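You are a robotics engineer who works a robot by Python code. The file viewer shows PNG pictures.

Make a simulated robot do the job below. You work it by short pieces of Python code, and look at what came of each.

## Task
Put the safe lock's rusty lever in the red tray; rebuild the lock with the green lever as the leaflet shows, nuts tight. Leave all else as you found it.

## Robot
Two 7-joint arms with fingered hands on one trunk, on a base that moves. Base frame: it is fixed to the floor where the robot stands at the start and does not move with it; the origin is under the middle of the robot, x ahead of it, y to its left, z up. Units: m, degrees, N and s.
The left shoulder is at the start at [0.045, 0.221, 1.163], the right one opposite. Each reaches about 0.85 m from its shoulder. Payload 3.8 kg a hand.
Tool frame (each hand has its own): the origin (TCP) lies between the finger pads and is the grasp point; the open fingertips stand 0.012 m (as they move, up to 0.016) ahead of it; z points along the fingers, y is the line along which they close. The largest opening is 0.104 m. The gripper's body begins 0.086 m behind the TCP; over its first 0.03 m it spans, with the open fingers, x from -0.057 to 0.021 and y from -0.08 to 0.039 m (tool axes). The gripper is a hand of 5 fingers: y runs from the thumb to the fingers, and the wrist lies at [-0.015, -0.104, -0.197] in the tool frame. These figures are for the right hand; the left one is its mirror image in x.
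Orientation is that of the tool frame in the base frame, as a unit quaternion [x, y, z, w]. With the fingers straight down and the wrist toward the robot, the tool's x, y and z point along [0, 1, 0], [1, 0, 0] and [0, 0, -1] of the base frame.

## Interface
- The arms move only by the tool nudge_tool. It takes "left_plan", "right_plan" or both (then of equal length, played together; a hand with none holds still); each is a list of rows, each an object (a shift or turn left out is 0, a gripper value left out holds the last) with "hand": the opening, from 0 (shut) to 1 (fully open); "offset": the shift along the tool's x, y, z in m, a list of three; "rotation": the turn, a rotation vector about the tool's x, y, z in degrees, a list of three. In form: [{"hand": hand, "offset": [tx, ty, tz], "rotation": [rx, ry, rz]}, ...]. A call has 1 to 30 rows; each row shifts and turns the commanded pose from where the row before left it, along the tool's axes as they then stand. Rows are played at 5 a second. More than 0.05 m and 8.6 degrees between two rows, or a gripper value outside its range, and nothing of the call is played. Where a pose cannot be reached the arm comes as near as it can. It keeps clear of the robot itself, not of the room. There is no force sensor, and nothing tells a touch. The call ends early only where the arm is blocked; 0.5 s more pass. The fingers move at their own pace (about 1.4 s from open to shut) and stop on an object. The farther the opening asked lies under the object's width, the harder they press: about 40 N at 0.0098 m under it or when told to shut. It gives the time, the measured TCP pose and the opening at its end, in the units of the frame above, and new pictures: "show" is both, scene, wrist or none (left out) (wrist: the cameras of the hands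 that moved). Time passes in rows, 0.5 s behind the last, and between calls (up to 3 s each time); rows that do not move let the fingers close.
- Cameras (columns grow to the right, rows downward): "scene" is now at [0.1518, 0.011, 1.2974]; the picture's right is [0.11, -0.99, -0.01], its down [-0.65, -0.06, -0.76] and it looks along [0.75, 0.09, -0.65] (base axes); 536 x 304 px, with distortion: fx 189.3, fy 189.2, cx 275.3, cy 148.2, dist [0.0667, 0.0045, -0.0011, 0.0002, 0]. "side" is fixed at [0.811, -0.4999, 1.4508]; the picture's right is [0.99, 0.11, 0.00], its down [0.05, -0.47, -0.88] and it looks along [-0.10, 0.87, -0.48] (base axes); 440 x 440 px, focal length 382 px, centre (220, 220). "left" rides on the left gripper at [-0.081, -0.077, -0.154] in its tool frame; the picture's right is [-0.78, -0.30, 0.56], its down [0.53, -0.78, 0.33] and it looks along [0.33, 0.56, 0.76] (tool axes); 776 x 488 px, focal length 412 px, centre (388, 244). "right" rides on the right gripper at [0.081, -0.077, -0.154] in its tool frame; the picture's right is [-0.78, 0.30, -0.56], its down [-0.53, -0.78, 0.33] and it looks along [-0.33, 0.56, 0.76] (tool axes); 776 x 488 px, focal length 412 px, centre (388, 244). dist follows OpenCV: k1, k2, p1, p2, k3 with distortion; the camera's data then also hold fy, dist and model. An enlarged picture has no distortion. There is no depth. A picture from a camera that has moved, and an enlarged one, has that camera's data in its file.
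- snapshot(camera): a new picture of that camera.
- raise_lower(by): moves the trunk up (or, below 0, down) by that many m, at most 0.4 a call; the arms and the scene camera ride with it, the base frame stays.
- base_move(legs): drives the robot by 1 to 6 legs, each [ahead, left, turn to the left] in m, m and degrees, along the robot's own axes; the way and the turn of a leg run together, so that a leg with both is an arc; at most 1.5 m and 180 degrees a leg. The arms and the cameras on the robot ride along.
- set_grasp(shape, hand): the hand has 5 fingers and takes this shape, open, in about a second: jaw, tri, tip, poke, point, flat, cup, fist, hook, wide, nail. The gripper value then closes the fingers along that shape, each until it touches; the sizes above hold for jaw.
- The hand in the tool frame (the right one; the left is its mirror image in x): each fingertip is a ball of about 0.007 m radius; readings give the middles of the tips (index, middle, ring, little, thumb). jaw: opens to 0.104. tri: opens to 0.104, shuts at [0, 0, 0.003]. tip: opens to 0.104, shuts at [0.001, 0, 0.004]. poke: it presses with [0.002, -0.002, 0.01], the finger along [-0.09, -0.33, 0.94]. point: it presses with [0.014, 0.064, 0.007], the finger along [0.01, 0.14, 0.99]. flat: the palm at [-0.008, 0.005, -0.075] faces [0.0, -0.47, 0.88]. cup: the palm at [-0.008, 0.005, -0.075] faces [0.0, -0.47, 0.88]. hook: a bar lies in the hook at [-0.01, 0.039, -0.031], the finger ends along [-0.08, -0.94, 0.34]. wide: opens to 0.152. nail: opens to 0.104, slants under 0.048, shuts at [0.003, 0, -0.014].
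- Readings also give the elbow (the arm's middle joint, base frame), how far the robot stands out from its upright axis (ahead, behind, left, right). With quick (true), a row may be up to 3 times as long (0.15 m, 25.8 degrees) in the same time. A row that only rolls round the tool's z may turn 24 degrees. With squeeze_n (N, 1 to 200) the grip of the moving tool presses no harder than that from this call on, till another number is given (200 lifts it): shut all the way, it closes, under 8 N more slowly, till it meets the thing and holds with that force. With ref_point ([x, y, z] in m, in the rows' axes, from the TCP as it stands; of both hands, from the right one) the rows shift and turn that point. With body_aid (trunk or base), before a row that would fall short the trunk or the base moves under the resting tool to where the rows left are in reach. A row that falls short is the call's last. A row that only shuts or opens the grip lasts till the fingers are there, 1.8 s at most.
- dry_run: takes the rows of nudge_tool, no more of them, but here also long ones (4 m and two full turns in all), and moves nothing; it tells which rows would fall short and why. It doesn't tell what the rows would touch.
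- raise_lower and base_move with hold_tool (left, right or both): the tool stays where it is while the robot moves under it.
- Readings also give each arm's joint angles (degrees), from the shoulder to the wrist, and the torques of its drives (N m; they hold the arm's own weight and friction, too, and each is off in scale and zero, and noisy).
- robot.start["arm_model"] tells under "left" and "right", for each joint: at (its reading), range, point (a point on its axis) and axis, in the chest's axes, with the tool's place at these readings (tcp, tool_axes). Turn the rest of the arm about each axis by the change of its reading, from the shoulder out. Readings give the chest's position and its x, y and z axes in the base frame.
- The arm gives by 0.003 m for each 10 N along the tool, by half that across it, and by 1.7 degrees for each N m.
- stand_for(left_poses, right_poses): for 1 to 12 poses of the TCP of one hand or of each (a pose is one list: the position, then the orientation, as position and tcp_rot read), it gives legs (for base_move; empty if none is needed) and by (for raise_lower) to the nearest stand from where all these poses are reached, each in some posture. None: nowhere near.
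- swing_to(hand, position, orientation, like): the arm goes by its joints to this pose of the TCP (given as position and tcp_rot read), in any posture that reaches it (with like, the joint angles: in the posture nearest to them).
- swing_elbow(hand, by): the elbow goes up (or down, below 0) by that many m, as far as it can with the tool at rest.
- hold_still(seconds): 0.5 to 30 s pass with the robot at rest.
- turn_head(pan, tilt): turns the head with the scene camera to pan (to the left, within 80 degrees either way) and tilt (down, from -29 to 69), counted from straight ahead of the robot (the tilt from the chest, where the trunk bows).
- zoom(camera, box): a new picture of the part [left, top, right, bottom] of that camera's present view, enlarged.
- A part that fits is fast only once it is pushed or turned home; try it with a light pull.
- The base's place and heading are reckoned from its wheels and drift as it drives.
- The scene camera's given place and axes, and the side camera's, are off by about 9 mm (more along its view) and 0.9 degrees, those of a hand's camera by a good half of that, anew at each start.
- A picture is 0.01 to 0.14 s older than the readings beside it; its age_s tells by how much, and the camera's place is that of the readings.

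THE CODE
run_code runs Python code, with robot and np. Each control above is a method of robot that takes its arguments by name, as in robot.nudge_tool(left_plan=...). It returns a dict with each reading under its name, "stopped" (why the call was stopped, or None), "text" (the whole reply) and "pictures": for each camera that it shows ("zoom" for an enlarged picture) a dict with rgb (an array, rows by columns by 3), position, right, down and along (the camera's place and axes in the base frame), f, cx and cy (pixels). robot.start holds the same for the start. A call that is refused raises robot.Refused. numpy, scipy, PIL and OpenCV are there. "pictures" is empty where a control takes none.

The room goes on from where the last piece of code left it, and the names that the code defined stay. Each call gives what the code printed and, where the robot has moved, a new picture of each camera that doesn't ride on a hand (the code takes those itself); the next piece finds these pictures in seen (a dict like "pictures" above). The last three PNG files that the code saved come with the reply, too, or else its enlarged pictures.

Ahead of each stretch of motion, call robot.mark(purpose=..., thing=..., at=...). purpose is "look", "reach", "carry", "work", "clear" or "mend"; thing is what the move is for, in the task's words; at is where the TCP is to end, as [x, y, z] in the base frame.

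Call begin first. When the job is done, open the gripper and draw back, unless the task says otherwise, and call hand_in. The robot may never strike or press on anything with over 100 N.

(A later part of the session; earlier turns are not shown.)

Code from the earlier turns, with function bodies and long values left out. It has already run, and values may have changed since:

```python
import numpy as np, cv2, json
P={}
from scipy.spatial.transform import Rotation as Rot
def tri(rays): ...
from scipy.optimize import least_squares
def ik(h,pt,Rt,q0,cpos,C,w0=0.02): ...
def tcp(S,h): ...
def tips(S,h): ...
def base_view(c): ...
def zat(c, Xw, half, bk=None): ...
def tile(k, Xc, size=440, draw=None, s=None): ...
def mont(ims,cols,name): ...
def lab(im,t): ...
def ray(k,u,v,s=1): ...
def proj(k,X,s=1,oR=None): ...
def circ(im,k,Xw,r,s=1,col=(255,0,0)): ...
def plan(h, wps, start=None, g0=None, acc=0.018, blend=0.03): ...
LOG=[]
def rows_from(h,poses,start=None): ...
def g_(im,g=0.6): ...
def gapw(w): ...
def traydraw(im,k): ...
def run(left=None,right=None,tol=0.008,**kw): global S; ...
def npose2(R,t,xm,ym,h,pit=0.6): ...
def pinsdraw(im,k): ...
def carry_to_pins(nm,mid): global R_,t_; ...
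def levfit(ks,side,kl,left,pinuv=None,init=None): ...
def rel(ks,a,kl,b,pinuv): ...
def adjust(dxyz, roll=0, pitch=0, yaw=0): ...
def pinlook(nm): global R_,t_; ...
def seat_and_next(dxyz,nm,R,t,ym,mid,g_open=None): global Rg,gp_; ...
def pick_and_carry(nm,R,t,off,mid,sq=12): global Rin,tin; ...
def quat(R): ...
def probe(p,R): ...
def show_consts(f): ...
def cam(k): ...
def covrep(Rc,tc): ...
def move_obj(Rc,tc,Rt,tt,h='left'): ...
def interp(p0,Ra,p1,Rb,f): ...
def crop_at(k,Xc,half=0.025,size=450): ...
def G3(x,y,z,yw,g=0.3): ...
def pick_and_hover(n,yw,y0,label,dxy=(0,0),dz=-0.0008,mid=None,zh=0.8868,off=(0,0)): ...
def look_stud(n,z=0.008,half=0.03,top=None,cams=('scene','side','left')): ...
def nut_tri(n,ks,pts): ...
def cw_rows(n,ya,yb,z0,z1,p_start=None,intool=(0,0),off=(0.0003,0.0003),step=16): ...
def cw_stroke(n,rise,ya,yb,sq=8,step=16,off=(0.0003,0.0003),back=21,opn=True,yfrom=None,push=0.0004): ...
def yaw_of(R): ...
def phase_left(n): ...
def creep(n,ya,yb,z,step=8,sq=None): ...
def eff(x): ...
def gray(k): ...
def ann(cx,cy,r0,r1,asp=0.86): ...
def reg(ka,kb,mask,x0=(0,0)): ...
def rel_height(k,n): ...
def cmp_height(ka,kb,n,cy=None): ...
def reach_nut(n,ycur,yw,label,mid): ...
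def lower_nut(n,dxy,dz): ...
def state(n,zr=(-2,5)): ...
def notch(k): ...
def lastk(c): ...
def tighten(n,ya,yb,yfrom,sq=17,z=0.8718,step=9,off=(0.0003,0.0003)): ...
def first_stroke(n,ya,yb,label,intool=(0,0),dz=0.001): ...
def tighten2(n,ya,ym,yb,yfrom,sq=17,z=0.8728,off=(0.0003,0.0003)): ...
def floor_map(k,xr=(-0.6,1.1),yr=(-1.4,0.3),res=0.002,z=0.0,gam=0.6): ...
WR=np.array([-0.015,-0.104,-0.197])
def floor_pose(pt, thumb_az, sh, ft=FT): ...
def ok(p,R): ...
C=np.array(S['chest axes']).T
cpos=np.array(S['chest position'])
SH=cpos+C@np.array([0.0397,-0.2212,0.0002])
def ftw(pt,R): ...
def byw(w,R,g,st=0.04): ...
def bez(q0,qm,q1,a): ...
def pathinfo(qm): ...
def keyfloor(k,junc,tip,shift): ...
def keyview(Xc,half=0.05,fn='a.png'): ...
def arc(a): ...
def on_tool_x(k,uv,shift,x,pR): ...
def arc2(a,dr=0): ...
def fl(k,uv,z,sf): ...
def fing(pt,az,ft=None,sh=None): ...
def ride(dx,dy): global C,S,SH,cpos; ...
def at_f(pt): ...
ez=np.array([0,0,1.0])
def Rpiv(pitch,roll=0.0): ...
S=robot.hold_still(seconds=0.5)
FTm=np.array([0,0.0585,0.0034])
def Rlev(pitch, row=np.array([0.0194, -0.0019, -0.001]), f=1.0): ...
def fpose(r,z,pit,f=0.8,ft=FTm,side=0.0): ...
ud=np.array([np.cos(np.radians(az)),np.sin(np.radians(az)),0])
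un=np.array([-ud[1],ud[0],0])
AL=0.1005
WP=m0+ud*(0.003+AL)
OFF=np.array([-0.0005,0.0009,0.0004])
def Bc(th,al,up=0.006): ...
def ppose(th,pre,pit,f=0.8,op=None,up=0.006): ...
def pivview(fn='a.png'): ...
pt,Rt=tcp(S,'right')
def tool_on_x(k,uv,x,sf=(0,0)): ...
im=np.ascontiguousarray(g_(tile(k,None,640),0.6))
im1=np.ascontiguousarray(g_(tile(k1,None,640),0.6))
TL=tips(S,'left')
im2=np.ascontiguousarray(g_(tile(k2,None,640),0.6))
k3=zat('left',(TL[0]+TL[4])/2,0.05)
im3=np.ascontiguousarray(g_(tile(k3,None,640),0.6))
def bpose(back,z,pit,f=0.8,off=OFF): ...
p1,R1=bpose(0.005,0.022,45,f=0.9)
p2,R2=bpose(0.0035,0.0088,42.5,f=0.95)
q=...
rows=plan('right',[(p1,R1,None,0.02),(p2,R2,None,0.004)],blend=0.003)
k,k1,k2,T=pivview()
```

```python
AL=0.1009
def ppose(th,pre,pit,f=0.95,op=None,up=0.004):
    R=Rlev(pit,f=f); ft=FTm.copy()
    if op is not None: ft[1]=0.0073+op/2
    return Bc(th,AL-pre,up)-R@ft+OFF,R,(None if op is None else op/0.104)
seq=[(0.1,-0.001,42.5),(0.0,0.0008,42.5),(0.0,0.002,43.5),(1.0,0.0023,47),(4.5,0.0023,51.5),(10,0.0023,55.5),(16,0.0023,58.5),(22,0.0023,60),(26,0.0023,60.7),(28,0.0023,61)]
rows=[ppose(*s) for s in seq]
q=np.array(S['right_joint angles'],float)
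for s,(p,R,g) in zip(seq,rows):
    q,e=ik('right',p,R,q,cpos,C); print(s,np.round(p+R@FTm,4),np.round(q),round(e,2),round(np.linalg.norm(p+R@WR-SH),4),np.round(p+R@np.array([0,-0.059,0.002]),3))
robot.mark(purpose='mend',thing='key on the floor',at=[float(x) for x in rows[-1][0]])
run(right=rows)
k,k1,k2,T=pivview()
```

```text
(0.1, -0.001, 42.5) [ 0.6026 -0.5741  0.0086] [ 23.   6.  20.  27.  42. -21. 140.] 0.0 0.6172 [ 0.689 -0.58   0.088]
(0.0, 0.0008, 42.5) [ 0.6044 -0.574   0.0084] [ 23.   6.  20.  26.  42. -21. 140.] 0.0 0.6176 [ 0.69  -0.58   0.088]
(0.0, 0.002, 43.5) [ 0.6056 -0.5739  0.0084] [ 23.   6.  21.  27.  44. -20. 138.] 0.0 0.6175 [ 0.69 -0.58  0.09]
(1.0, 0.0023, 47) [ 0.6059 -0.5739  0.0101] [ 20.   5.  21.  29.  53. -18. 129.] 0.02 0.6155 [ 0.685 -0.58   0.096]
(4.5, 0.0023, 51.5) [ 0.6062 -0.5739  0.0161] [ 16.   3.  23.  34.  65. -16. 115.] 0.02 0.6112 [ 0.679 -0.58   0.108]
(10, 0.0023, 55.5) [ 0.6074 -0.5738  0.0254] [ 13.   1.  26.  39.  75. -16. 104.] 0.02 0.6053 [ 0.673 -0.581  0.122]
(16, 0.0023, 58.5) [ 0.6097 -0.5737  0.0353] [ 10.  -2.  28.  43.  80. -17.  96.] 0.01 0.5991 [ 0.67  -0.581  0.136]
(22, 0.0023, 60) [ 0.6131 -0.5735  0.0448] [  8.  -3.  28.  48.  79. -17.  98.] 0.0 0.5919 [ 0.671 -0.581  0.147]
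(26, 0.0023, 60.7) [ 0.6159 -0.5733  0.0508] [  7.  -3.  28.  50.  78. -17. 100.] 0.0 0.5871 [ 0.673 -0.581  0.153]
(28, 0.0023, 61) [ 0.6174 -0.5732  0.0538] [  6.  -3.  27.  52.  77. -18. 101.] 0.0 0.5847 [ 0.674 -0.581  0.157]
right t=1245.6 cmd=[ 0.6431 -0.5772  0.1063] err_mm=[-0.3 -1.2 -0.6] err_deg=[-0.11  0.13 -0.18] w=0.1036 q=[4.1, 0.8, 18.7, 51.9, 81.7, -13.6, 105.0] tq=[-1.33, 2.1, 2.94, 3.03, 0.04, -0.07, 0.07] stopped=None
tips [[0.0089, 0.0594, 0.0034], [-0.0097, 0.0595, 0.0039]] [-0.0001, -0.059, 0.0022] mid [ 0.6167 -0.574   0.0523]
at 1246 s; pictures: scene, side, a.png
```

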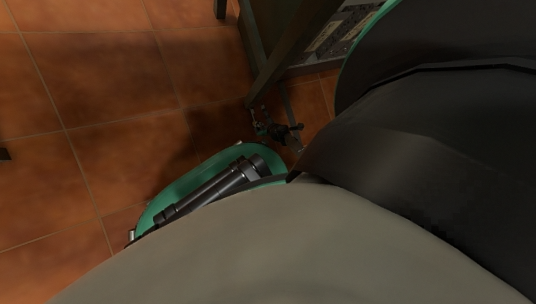

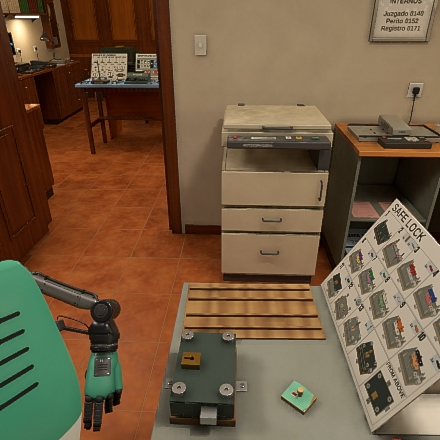

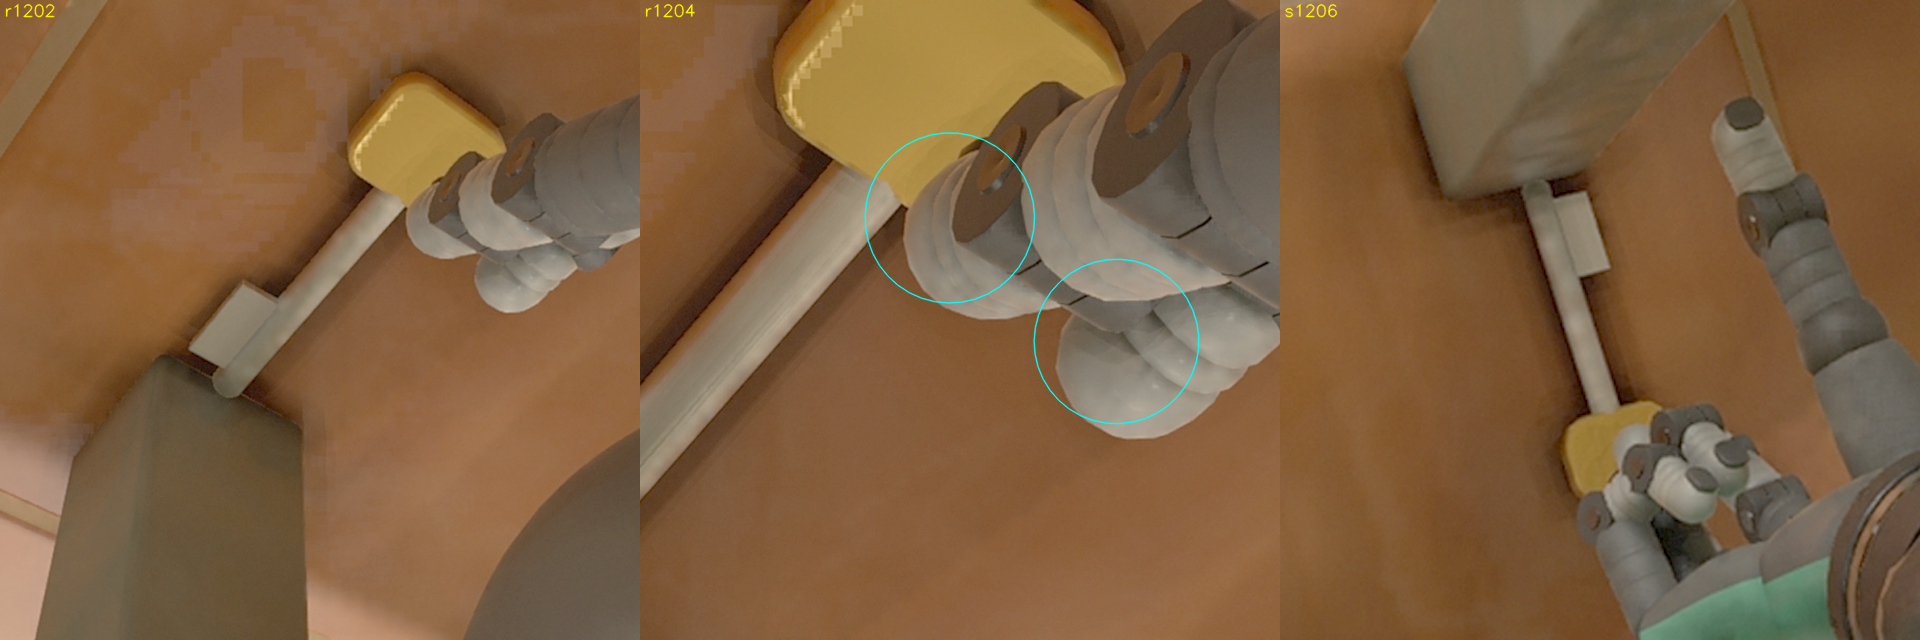

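```python
ROW=np.array([0.0186,-0.0001,-0.0005]); FTm=np.array([-0.0004,0.0594,0.0036])
def Rlev(pitch,row=None,f=1.0):
    row=ROW; R=Rpiv(pitch); r=row/np.linalg.norm(row); ax=np.cross(r,[1,0,0])
    return R@Rot.from_rotvec(ax*f).as_matrix()
OFF=np.array([-0.0005,0.0008,0.0006])
p1,R1=bpose(0.006,0.021,45,f=1,off=OFF); p2,R2=bpose(0.0045,0.0080,43,f=1,off=OFF); p3,R3=bpose(-0.0045,0.0082,43,f=1,off=OFF)
q=np.array(S['right_joint angles'],float)
for p,R in ((p1,R1),(p2,R2),(p3,R3)):
    q,e=ik('right',p,R,q,cpos,C); print(np.round(q),round(e,2),round(np.linalg.norm(p+R@WR-SH),4),np.round(p+R@np.array([0,-0.059,0.002]),3))
robot.mark(purpose='mend',thing='key on the floor',at=[float(x) for x in p3])
rows=plan('right',[(p1,R1,None,0.02),(p2,R2,None,0.004),(p3,R3,None,0.002)],blend=0.001); print(len(rows))
run(right=rows)
k,k1,k2,T=pivview(); print(np.round(T[:2],4),(WP-(T[0]+T[1])/2)@ud-AL,((T[0]+T[1])/2-WP)@un)
```

```text
[ 17.  -4.  34.  42.  22. -23. 143.] 0.05 0.6 [ 0.68  -0.57   0.106]
[ 22.  -0.  34.  31.  22. -20. 142.] 0.01 0.6134 [ 0.685 -0.57   0.091]
[ 24.   0.  34.  30.  21. -20. 143.] 0.0 0.6145 [ 0.694 -0.57   0.091]
14
right t=1248.8 cmd=[ 0.6491 -0.5721  0.0519] err_mm=[-1.3 -0.3 -0.6] err_deg=[ 0.23  0.48 -0.05] w=0.1021 q=[22.3, 2.7, 24.0, 30.6, 24.2, -20.2, 150.2] tq=[2.91, 4.38, 1.67, 3.95, -0.11, 0.98, 0.09] stopped=None
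tips [[0.009, 0.06, 0.0013], [-0.0086, 0.0595, 0.0034]] [-0.0001, -0.059, 0.0022] mid [ 0.6054 -0.5747  0.0092]
[[ 0.6052 -0.5835  0.0095]
 [ 0.6056 -0.5658  0.0088]] -0.0013068303484299187 0.00022657969425138563
at 1249 s; pictures: scene, side, a.png
```

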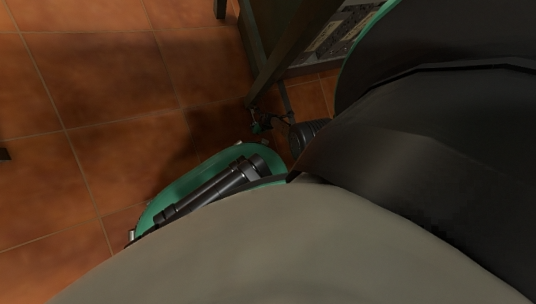

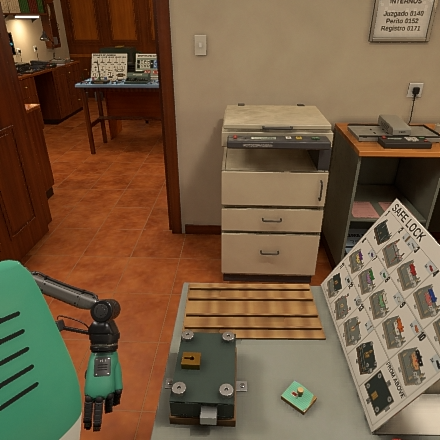

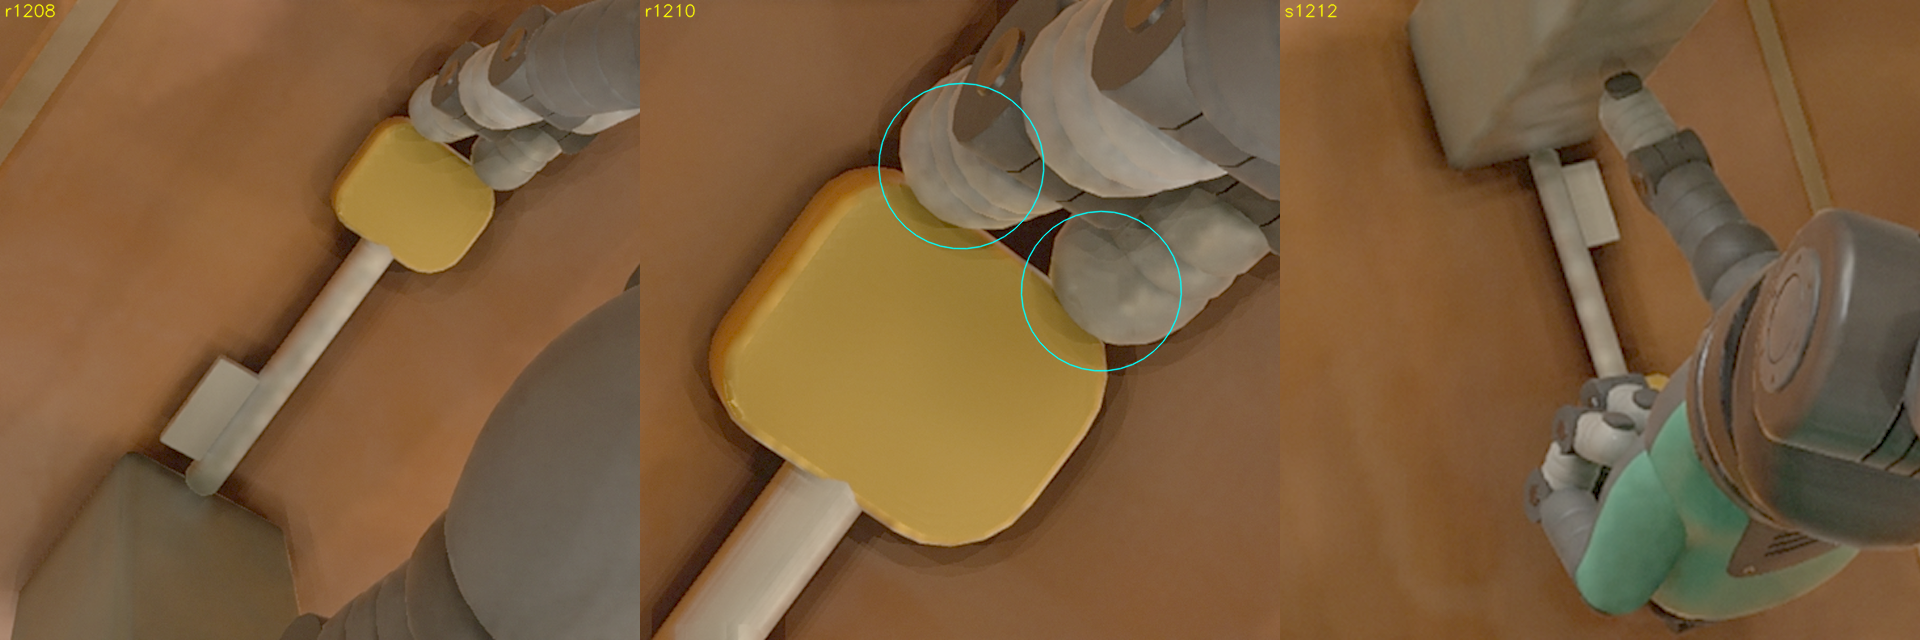

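```python
r=robot.snapshot(camera='right'); print({k_:v for k_,v in r.items() if k_ not in('pictures',)})
k=zat('right',(T[0]+T[1])/2+ud*0.01,0.028); im=np.ascontiguousarray(g_(tile(k,None,800),0.5)); lab(im,k)
im0=cv2.resize(g_(np.asarray(P['r1210']['rgb']).astype(np.uint8),0.5),(800,800))
mont([np.ascontiguousarray(im0),im],2,'a.png')
```

```text
{'stopped': None, 'text': 'taken', 'taken': ''}
at 1249 s; pictures: a.png
```

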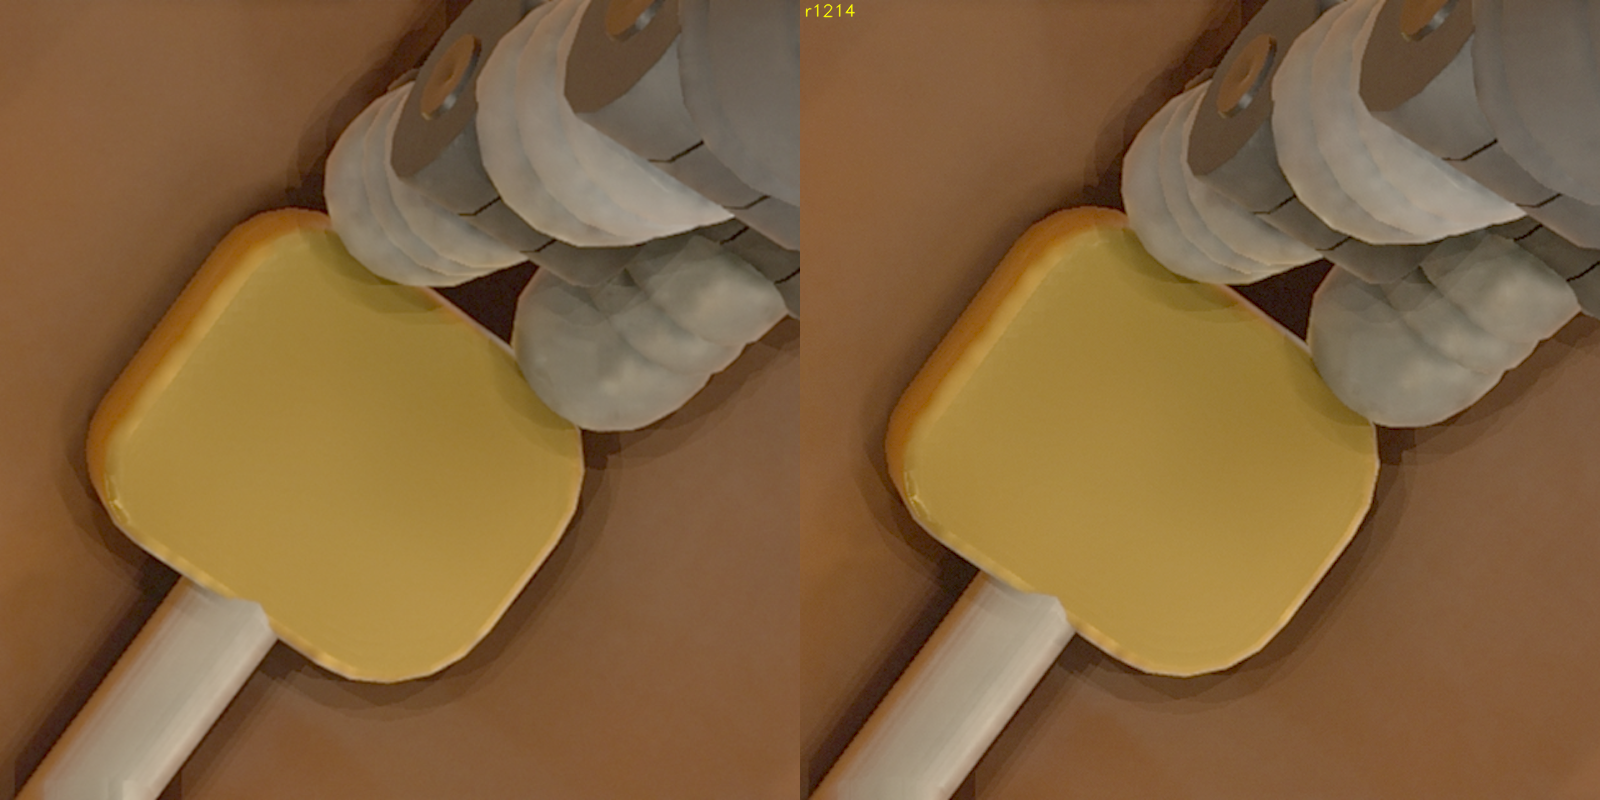

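```python
def ppose(th,pre,pit,f=1.0,op=None,up=0.004):
    R=Rlev(pit,f=f); ft=FTm.copy()
    if op is not None: ft[1]=0.0073+op/2
    return Bc(th,AL-pre,up)-R@ft+OFF,R,(None if op is None else op/0.104)
seq=[(0.2,0.0052,43.5),(1.3,0.0058,45),(3.3,0.006,47),(5.3,0.006,49),(6.3,0.006,50)]
rows=[ppose(*s) for s in seq]
robot.mark(purpose='mend',thing='key on the floor',at=[float(x) for x in rows[-1][0]])
run(right=rows)
k,k1,k2,T=pivview(); m=(T[0]+T[1])/2; print(np.round(T[:2],4),'dist',np.linalg.norm(m-(WP+ez*0.004)))
```

```text
right t=1250.3 cmd=[ 0.6456 -0.5723  0.0668] err_mm=[-4.4 -0.7 -0.9] err_deg=[-0.1   1.15 -0.18] w=0.1018 q=[14.9, 0.7, 22.2, 39.6, 34.0, -15.8, 143.3] tq=[3.41, 4.12, 1.09, 6.96, 0.2, 2.17, 0.01] stopped=None
tips [[0.009, 0.0557, 0.0025], [-0.0083, 0.0582, 0.0041]] [-0.0001, -0.059, 0.0022] mid [ 0.6063 -0.5751  0.0208]
[[ 0.6072 -0.5837  0.0221]
 [ 0.6054 -0.5664  0.0196]] dist 0.10019305732012206
at 1250 s; pictures: scene, side, a.png
```

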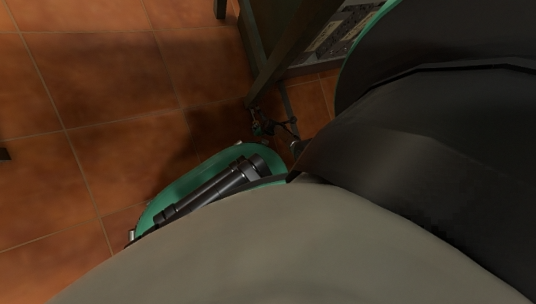

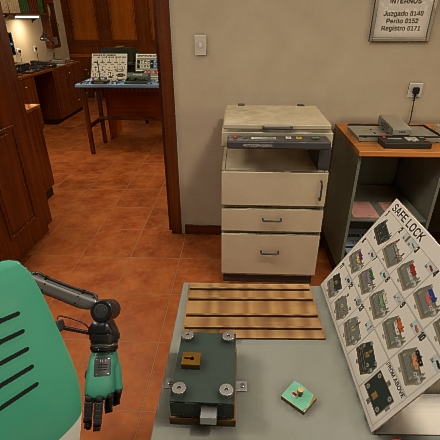

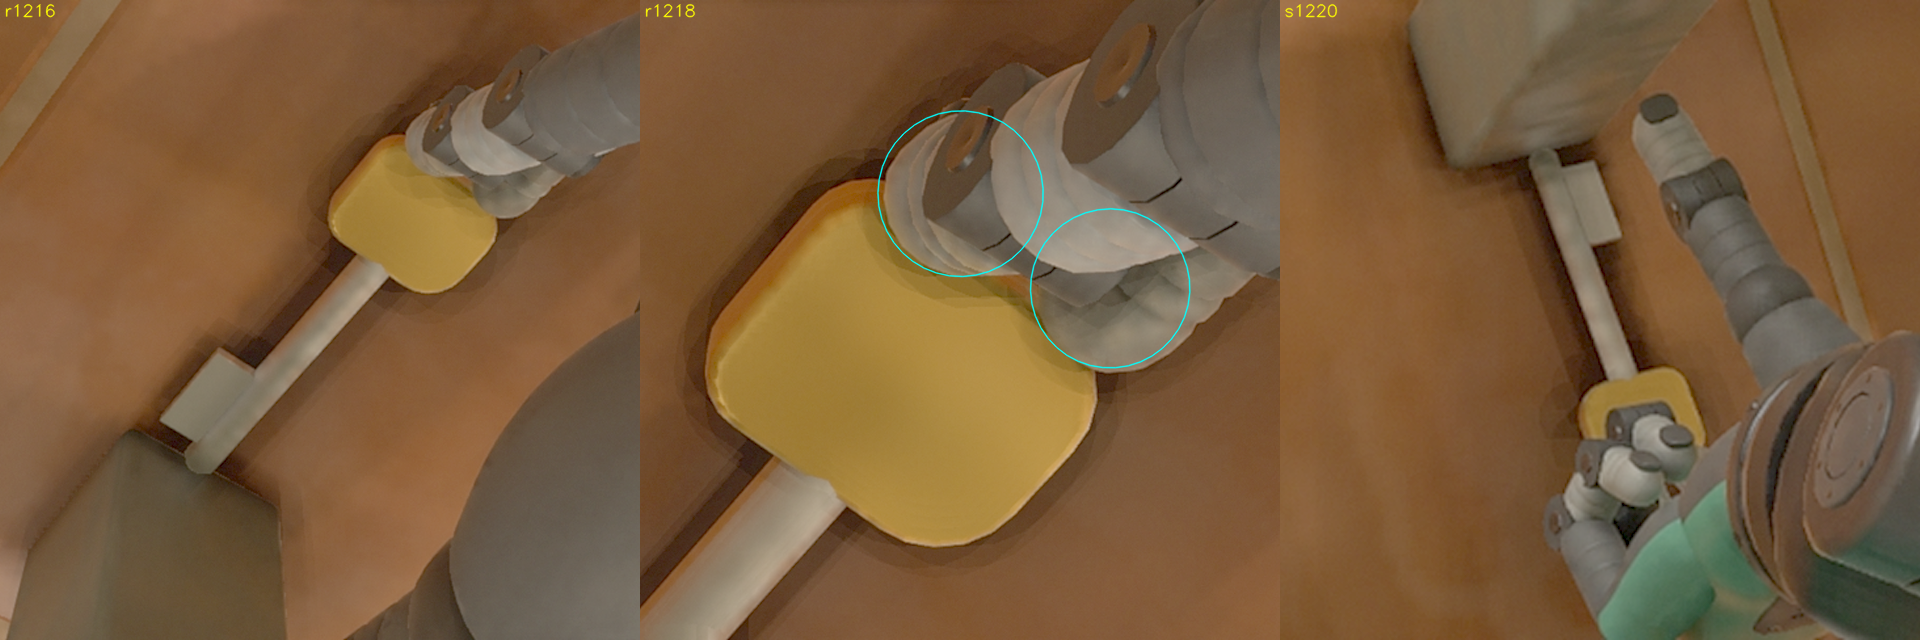

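```python
def keyth(k,uv,sf=(0,0),L=0.0685):
    # angle of the key about its tip from the junction's pixel (top of the shank at the bow)
    o,dv=ray(k,uv[0]-sf[0],uv[1]-sf[1])[:2]; dv=dv/np.linalg.norm(dv)
    def f(x):
        t,s=np.radians(x); E=WP-ud*0.004*np.sin(t)+ez*0.004*np.cos(t)+ud*0.001
        J=E+L*(np.cos(s)*(-np.cos(t)*ud+np.sin(t)*ez)+np.sin(s)*un); v=J-o
        return (v-dv*(v@dv))*1000
    r=least_squares(f,[20.0,0.0]); return np.round(r.x,1),np.round(np.linalg.norm(r.fun),2)
print(keyth('r1216',(372,266),(8,2)),keyth('r1208',(377,249),(8,2)))
print(tri([ray('r1216',364,264),ray('s1220',342,378)]), tri([ray('r1208',369,247),ray('s1212',331,378)]))
```

```text
(array([10. , -1.8]), np.float64(0.0)) (array([-6.1,  1.9]), np.float64(1.05))
(array([ 0.6383, -0.5736,  0.0125]), [0.0005718026654374387, 0.0005718026654372704]) (array([ 0.6379, -0.573 ,  0.003 ]), [0.001717541749599267, 0.0017175417495990937])
at 1250 s; pictures: none, as the robot has not moved
```

```python
seq=[(7.5,0.0058,51),(10,0.0056,52.5),(13.5,0.0055,54),(17.5,0.0055,55.5),(21.5,0.0055,57),(24.5,0.0055,58),(26,0.0055,58.5)]
rows=[ppose(*s) for s in seq]
robot.mark(purpose='mend',thing='key on the floor',at=[float(x) for x in rows[-1][0]])
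run(right=rows)
k,k1,k2,T=pivview(); m=(T[0]+T[1])/2; print(np.round(T[:2],4),'dist',np.linalg.norm(m-(WP+ez*0.004)))
```

```text
right t=1252.1 cmd=[ 0.6467 -0.5723  0.1021] err_mm=[-4.9 -2.2 -2.1] err_deg=[0.36 1.1  0.26] w=0.1022 q=[4.5, 0.7, 16.0, 53.3, 47.6, -10.9, 137.4] tq=[1.57, 4.54, 2.79, 7.2, 0.15, 1.93, 0.08] stopped=None
tips [[0.0087, 0.0577, 0.0029], [-0.0089, 0.0591, 0.0031]] [-0.0001, -0.059, 0.0022] mid [ 0.6129 -0.5756  0.0492]
[[ 0.6139 -0.5843  0.0496]
 [ 0.6118 -0.5668  0.0488]] dist 0.102684008982346
at 1252 s; pictures: scene, side, a.png
```

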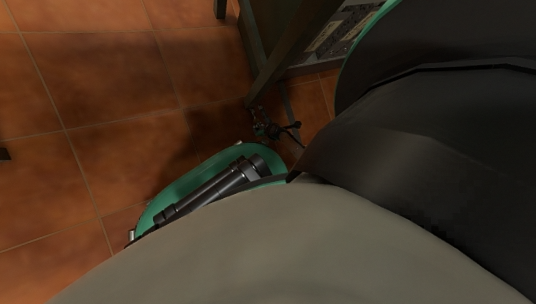

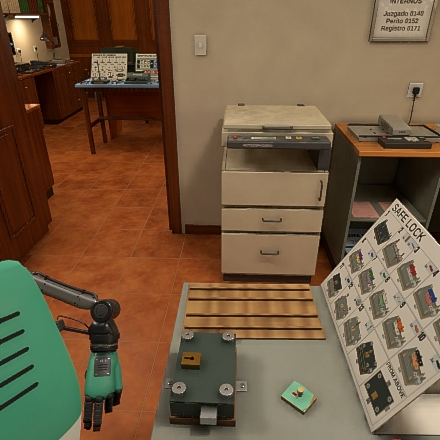

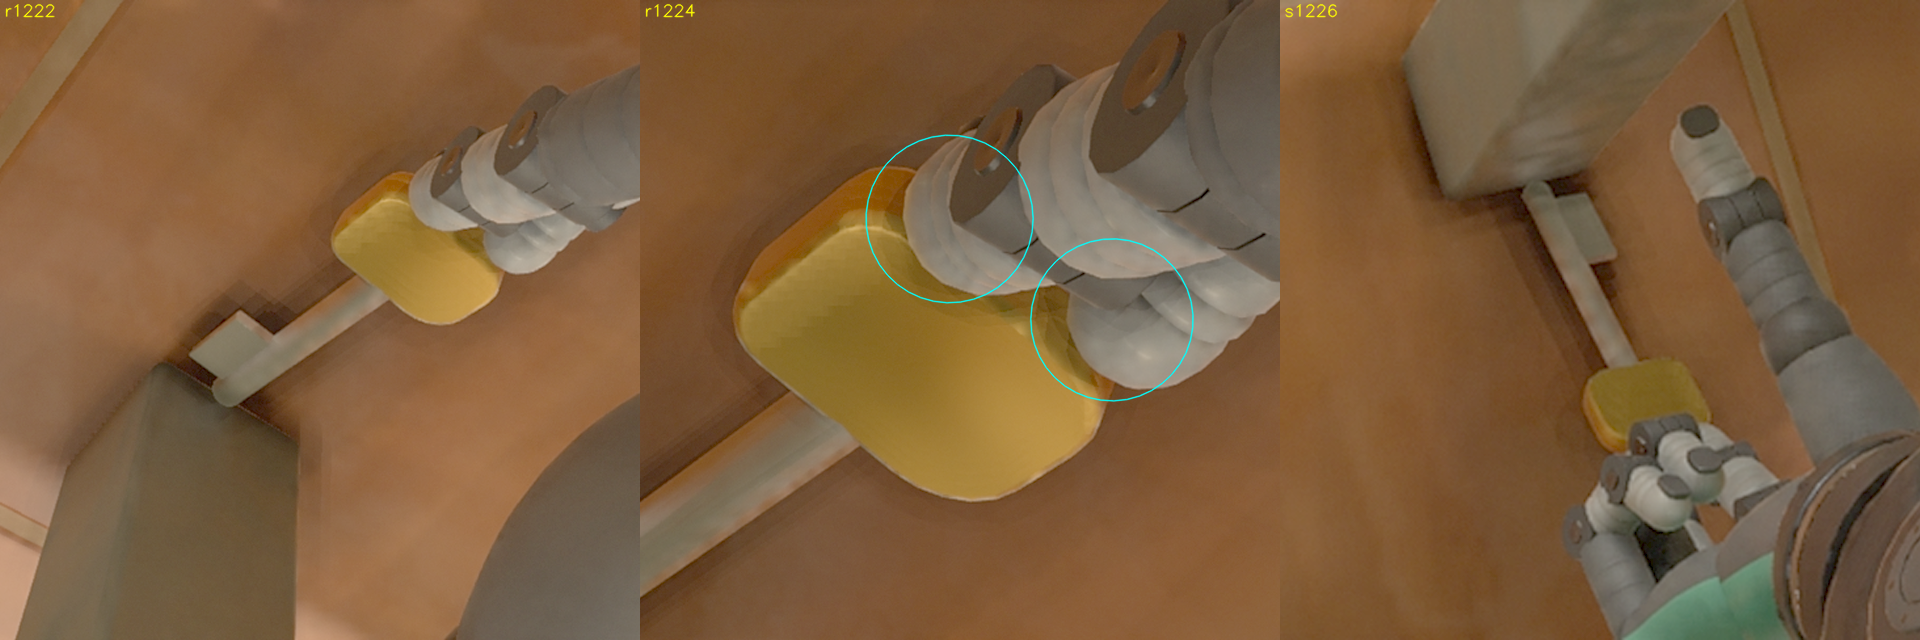

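```python
print(P['r1224']['f'],P['r1222']['f'],P['r1167']['f'],P['r1183']['f'])
def keyframe(th,yaw=0,roll=0,E=None):
    t=np.radians(th); s=np.radians(yaw)
    a=np.cos(s)*(-np.cos(t)*ud+np.sin(t)*ez)+np.sin(s)*un; a/=np.linalg.norm(a)   # tip -> bow
    b=-un-a*(-un@a); b/=np.linalg.norm(b); b=Rot.from_rotvec(a*np.radians(roll)).as_matrix()@b   # toward the bit
    n=np.cross(b,a); 
    if E is None: E=WP+ud*0.001-ud*0.004*np.sin(t)+ez*0.004*np.cos(t)
    return E,a,b,n
def keylines(E,a,b,n,bl=0.026,bw=0.033):
    L=[]; r=0.008
    for sg in (1,-1):
        pts=[]
        for cx,cy,a0 in ((1,1,0),(-1,1,90),(-1,-1,180),(1,-1,270)):
            for t in np.radians(np.linspace(a0,a0+90,6)):
                pts.append(E+a*(0.0685+bl/2+cx*(bl/2-r)+r*np.cos(t))+b*(cy*(bw/2-r)+r*np.sin(t))+n*0.003*sg)
        L.append(pts+[pts[0]])
    L.append([E,E+a*0.0685])
    L.append([E+a*x+b*y+n*0.0015 for x,y in ((0.005,0.004),(0.005,0.014),(0.028,0.014),(0.028,0.004))])
    L.append([E+0.004*(b*np.cos(t)+n*np.sin(t)) for t in np.linspace(0,6.284,20)])
    return L
def keydraw(k,fr,sfa=(0,0),gam=0.5,T=None):
    im=np.ascontiguousarray(g_(np.asarray(P[k]['rgb']).astype(np.uint8),gam)); f=P[k]['f']; s=np.array(sfa)*f
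    for j,l in enumerate(keylines(*fr)):
        uv=np.array([proj(k,x)[:2] for x in l])+s
        cv2.polylines(im,[np.round(uv*8).astype(np.int32)],False,(255,0,255) if j!=1 else (0,0,255),1,cv2.LINE_AA,3)
    if T is not None:
        for x in T:
            u=np.array(proj(k,x)[:2])+s; dz=np.linalg.norm(x-np.array(P[k]['position']))
            cv2.circle(im,(int(u[0]),int(u[1])),int(0.0065*f/dz),(0,255,255),1,cv2.LINE_AA)
    lab(im,k); return im
SFA=(30/P['r1224']['f'],0.0); print(SFA)
fr=keyframe(26,-2,0); print(fr)
mont([keydraw('r1222',fr,SFA,T=T[:2]),keydraw('r1224',fr,SFA,T=T[:2]),keydraw('s1226',fr,T=T[:2])],3,'a.png')
```

```text
2562.4918032786886 1167.8688524590164 1384.856557377049 1913.237704918033
(0.011707354521725779, 0.0)
(array([ 0.7041, -0.5687,  0.0036]), array([-0.8943, -0.0912,  0.4381]), array([ 0.0941, -0.9954, -0.0153]), array([-0.4375, -0.0275, -0.8988]))
at 1252 s; pictures: a.png
```

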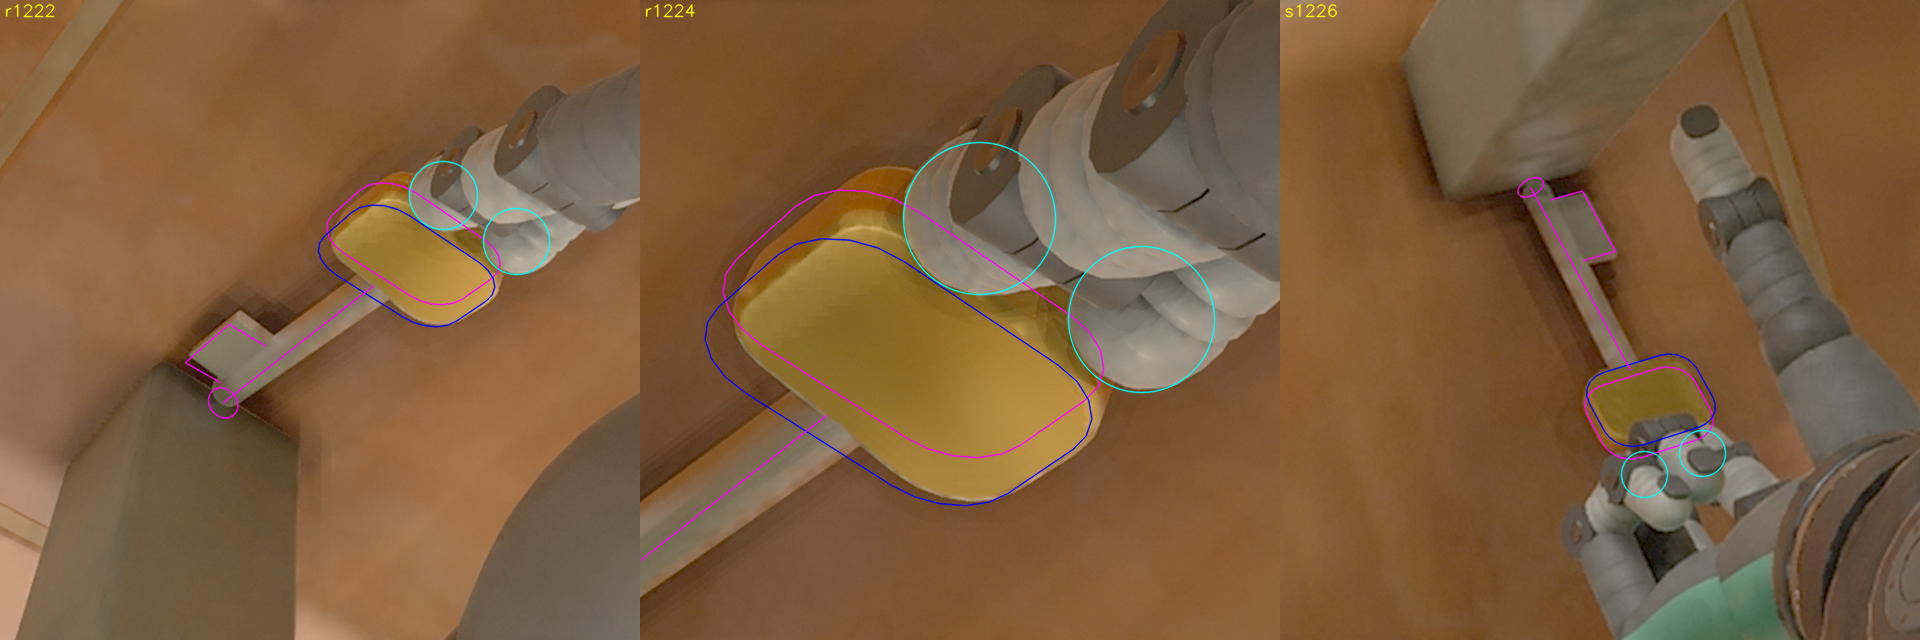

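```python
def chk(seq,show=True):
    rows=[ppose(*s) for s in seq]; q=np.array(S['right_joint angles'],float)
    for s,(p,R,g) in zip(seq,rows):
        op=0.104 if g is None else g*0.104
        q,e=ik('right',p,R,q,cpos,C)
        if show: print(s,np.round(p+R@np.array([0,0.0073+op/2,0.0036]),4),np.round(q),round(e,2),round(np.linalg.norm(p+R@WR-SH),4),'thumb',np.round(p+R@np.array([0,-0.0073-op/2,0.002]),3),'wrist',np.round(p+R@WR,3))
    dr=robot.dry_run(right_plan=rows_from('right',rows)); print(dr['text'][:700]); return rows
_=chk([(th,0.0055,p) for th,p in zip(np.linspace(30,62,9),np.linspace(60,84,9))])
_=chk([(th,0.0055,p,1.0,op) for th,p,op in zip(np.linspace(30,66,9),np.linspace(60,72,9),np.linspace(0.1,0.04,9))])
```

```text
(np.float64(30.0), 0.0055, np.float64(60.0)) [ 0.622  -0.5734  0.0553] [  3.   2.  13.  55.  51.  -8. 137.] 0.01 0.5786 thumb [ 0.68  -0.57   0.159] wrist [ 0.529 -0.57   0.297]
(np.float64(34.0), 0.0055, np.float64(63.0)) [ 0.6255 -0.5732  0.0607] [  1.   7.   3.  55.  57.  -1. 141.] 0.02 0.5781 thumb [ 0.678 -0.571  0.167] wrist [ 0.52  -0.571  0.297]
(np.float64(38.0), 0.0055, np.float64(66.0)) [ 0.6294 -0.5729  0.0657] [  1.  11.  -4.  55.  58.   5. 148.] 0.01 0.5785 thumb [ 0.676 -0.571  0.175] wrist [ 0.512 -0.572  0.297]
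(np.float64(42.0), 0.0055, np.float64(69.0)) [ 0.6336 -0.5727  0.0705] [  1.  13. -10.  54.  57.  11. 153.] 0.01 0.5801 thumb [ 0.675 -0.571  0.182] wrist [ 0.504 -0.572  0.295]
(np.float64(46.0), 0.0055, np.float64(72.0)) [ 0.6383 -0.5724  0.0749] [  1.  15. -13.  53.  56.  16. 158.] 0.01 0.5827 thumb [ 0.673 -0.571  0.188] wrist [ 0.497 -0.573  0.292]
(np.float64(50.0), 0.0055, np.float64(75.0)) [ 0.6432 -0.5721  0.0789] [  2.  15. -16.  51.  55.  21. 161.] 0.0 0.5864 thumb [ 0.672 -0.571  0.194] wrist [ 0.491 -0.573  0.289]
(np.float64(54.0), 0.0055, np.float64(78.0)) [ 0.6484 -0.5717  0.0826] [  3.  16. -19.  48.  53.  26. 165.] 0.0 0.591 thumb [ 0.672 -0.571  0.199] wrist [ 0.486 -0.573  0.284]
(np.float64(58.0), 0.0055, np.float64(81.0)) [ 0.6539 -0.5714  0.0858] [  5.  16. -21.  45.  51.  31. 168.] 0.0 0.5966 thumb [ 0.671 -0.571  0.203] wrist [ 0.481 -0.574  0.279]
(np.float64(62.0), 0.0055, np.float64(84.0)) [ 0.6597 -0.571   0.0887] [  7.  16. -25.  40.  52.  36. 170.] 0.01 0.6031 thumb [ 0.671 -0.571  0.207] wrist [ 0.477 -0.574  0.272]
right hand would fall short: row 6, 7, 8, 9 (row 6: the arm would meet the robot's body; short by 0.004 m and 3.0 degrees; no clear posture reaches the last pose from here; it does with the tool turned by [-1.0, 15.0, 0.0] degrees about the base axes; with body_aid the robot looks for a place from which the rows are in reach)
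right fingertips at the last pose, as now bent (base frame): [[0.66, -0.581, 0.091], [0.659, -0.563, 0.089], [0.606, -0.552, 0.161], [0.6, -0.542, 0.162], [0.671, -0.572, 0.206]]
(np.float64(30.0), 0.0055, np.float64(60.0), 1.0, np.float64(0.1)) [ 0.6219 -0.5734  0.0552] [  3.   3.  11.  54.  52.  -7. 137.] 0.01 0.5804 thumb [ 0.678 -0.571  0.155] wrist [ 0.528 -0.571  0.295]
(np.float64(34.5), 0.0055, np.float64(61.5), 1.0, np.float64(0.0925)) [ 0.6259 -0.5732  0.0612] [  2.   5.   7.  54.  56.  -4. 138.] 0.01 0.58 thumb [ 0.676 -0.571  0.156] wrist [ 0.524 -0.571  0.296]
(np.float64(39.0), 0.0055, np.float64(63.0), 1.0, np.float64(0.085)) [ 0.6304 -0.5729  0.0668] [  2.   8.   2.  54.  59.  -0. 141.] 0.01 0.5803 thumb [ 0.674 -0.571  0.156] wrist [ 0.521 -0.571  0.295]
(np.float64(43.5), 0.0055, np.float64(64.5), 1.0, np.float64(0.0775)) [ 0.6353 -0.5726  0.0721] [  2.  10.  -3.  53.  60.   3. 144.] 0.01 0.5813 thumb [ 0.673 -0.571  0.156] wrist [ 0.518 -0.571  0.294]
(np.float64(48.0), 0.0055, np.float64(66.0), 1.0, np.float64(0.07)) [ 0.6407 -0.5722  0.0768] [  3.  12.  -7.  52.  60.   7. 148.] 0.01 0.583 thumb [ 0.674 -0.571  0.155] wrist [ 0.516 -0.571  0.292]
(np.float64(52.5), 0.0055, np.float64(67.5), 1.0, np.float64(0.0625)) [ 0.6464 -0.5719  0.0811] [  3.  14. -11.  51.  60.  10. 152.] 0.01 0.5854 thumb [ 0.674 -0.571  0.153] wrist [ 0.515 -0.571  0.29 ]
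(np.float64(57.0), 0.0055, np.float64(69.0), 1.0, np.float64(0.055)) [ 0.6525 -0.5715  0.085 ] [  5.  15. -14.  49.  59.  13. 155.] 0.01 0.5886 thumb [ 0.676 -0.57   0.151] wrist [ 0.514 -0.571  0.287]
(np.float64(61.5), 0.0055, np.float64(70.5), 1.0, np.float64(0.0475)) [ 0.6589 -0.5711  0.0883] [  6.  16. -17.  47.  58.  16. 159.] 0.01 0.5925 thumb [ 0.678 -0.57   0.147] wrist [ 0.514 -0.571  0.283]
(np.float64(66.0), 0.0055, np.float64(72.0), 1.0, np.float64(0.04)) [ 0.6656 -0.5707  0.091 ] [  8.  16. -20.  44.  57.  18. 162.] 0.01 0.5971 thumb [ 0.681 -0.57   0.143] wrist [ 0.515 -0.571  0.278]
every row is in reach
right fingertips at the last pose, as now bent (base frame): [[0.657, -0.581, 0.062], [0.655, -0.563, 0.061], [0.618, -0.551, 0.142], [0.613, -0.541, 0.145], [0.691, -0.57, 0.173]]
at 1252 s; pictures: scene, side
```

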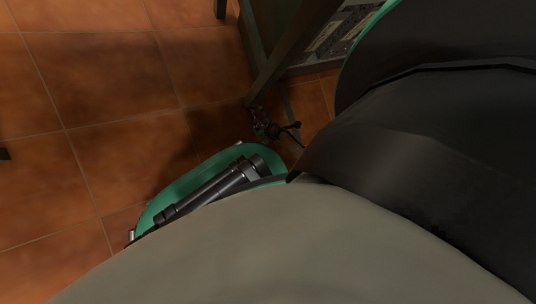

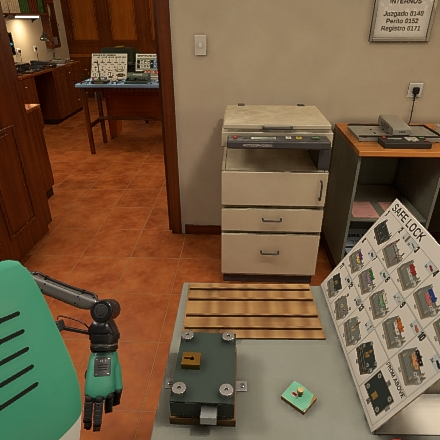

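```python
seq=[(27.5,0.0055,58.7,1.0,0.104),(30.5,0.0055,59,1.0,0.0995),(34,0.0055,59.3,1.0,0.095),(37.5,0.0055,59.6,1.0,0.0905),(40.5,0.0055,59.8,1.0,0.086),(42,0.0055,60,1.0,0.086)]
rows=[ppose(*s) for s in seq]
robot.mark(purpose='mend',thing='key on the floor',at=[float(x) for x in rows[-1][0]])
run(right=rows)
k,k1,k2,T=pivview(); m=(T[0]+T[1])/2; print(np.round(T[:2],4),'dist',np.linalg.norm(m-(WP+ez*0.004)))
```

```text
right t=1253.8 cmd=[ 0.6556 -0.5717  0.1157] err_mm=[-3.5 -1.2 -0. ] err_deg=[0.15 0.67 0.42] w=0.0842 q=[2.4, -0.4, 17.1, 58.5, 44.2, -11.8, 139.7] tq=[0.93, 4.25, 2.12, 5.7, -0.07, 1.37, 0.1] stopped=None
tips [[0.009, 0.0542, 0.0021], [-0.0093, 0.0456, 0.0031]] [0.0001, -0.049, 0.0044] mid [ 0.6289 -0.5739  0.0715]
[[ 0.6271 -0.5832  0.0678]
 [ 0.6307 -0.5646  0.0751]] dist 0.10170689248813874
at 1254 s; pictures: scene, side, a.png
```

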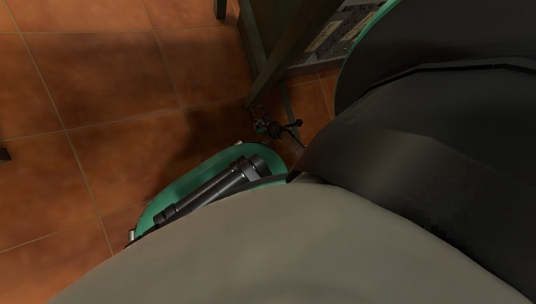

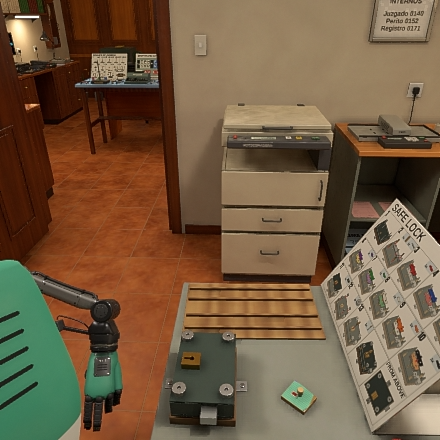

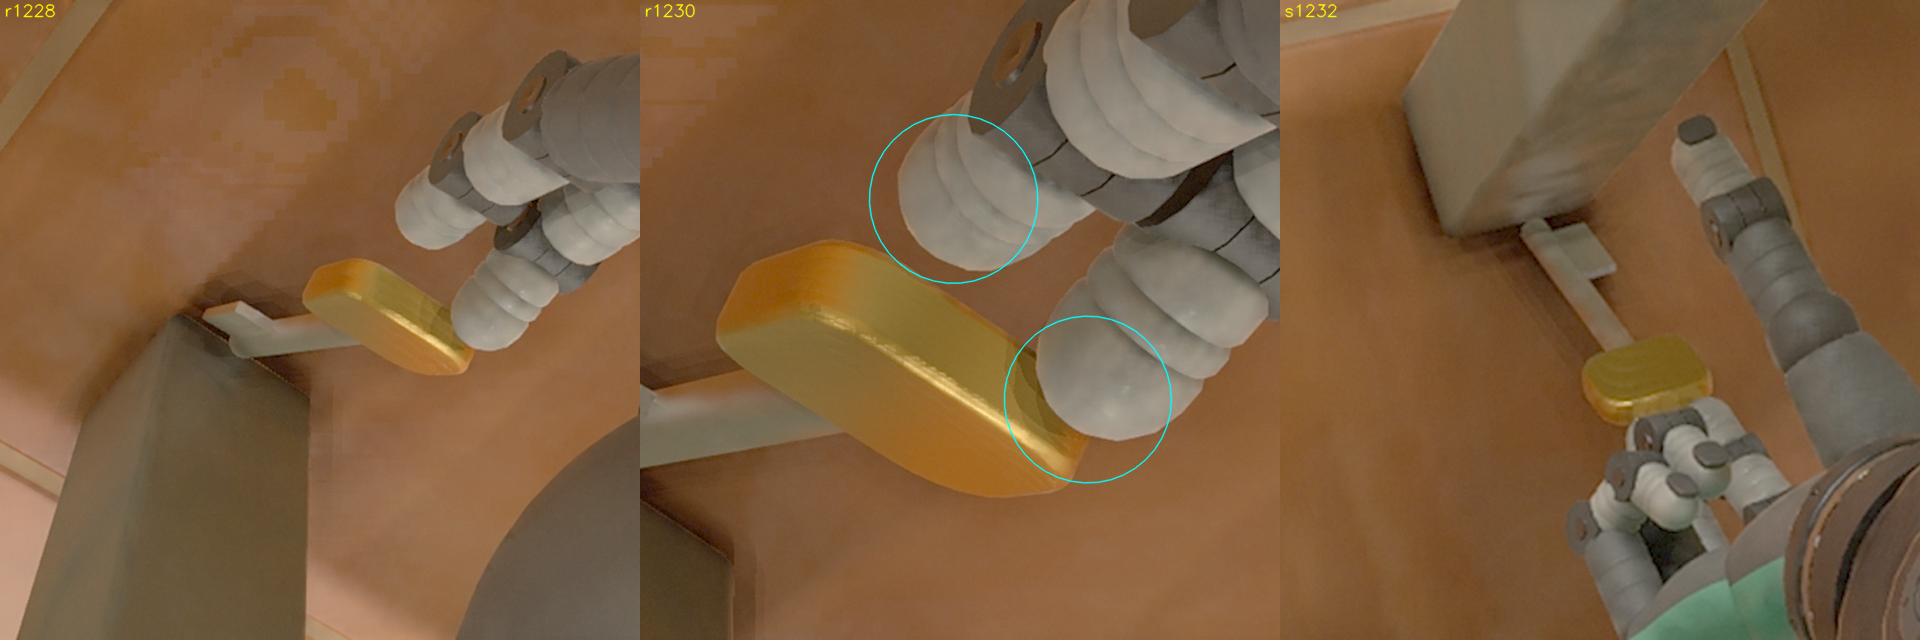

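```python
def yellow(k):
    im=np.asarray(P[k]['rgb']).astype(np.uint8); hsv=cv2.cvtColor(cv2.GaussianBlur(im,(0,0),1.2),cv2.COLOR_RGB2HSV)
    return hsv
for th in (45.0,):
    fr=keyframe(th,-1,0,E=WP-ud*0.004*np.sin(np.radians(th))+ez*0.004*np.cos(np.radians(th)))
    ims=[keydraw('r1228',fr,SFA,T=T[:2]),keydraw('r1230',fr,SFA,T=T[:2]),keydraw('s1232',fr,T=T[:2])]
mont([cv2.resize(i,(800,800),interpolation=cv2.INTER_CUBIC) for i in ims],2,'a.png')
```

```text
at 1254 s; pictures: a.png
```

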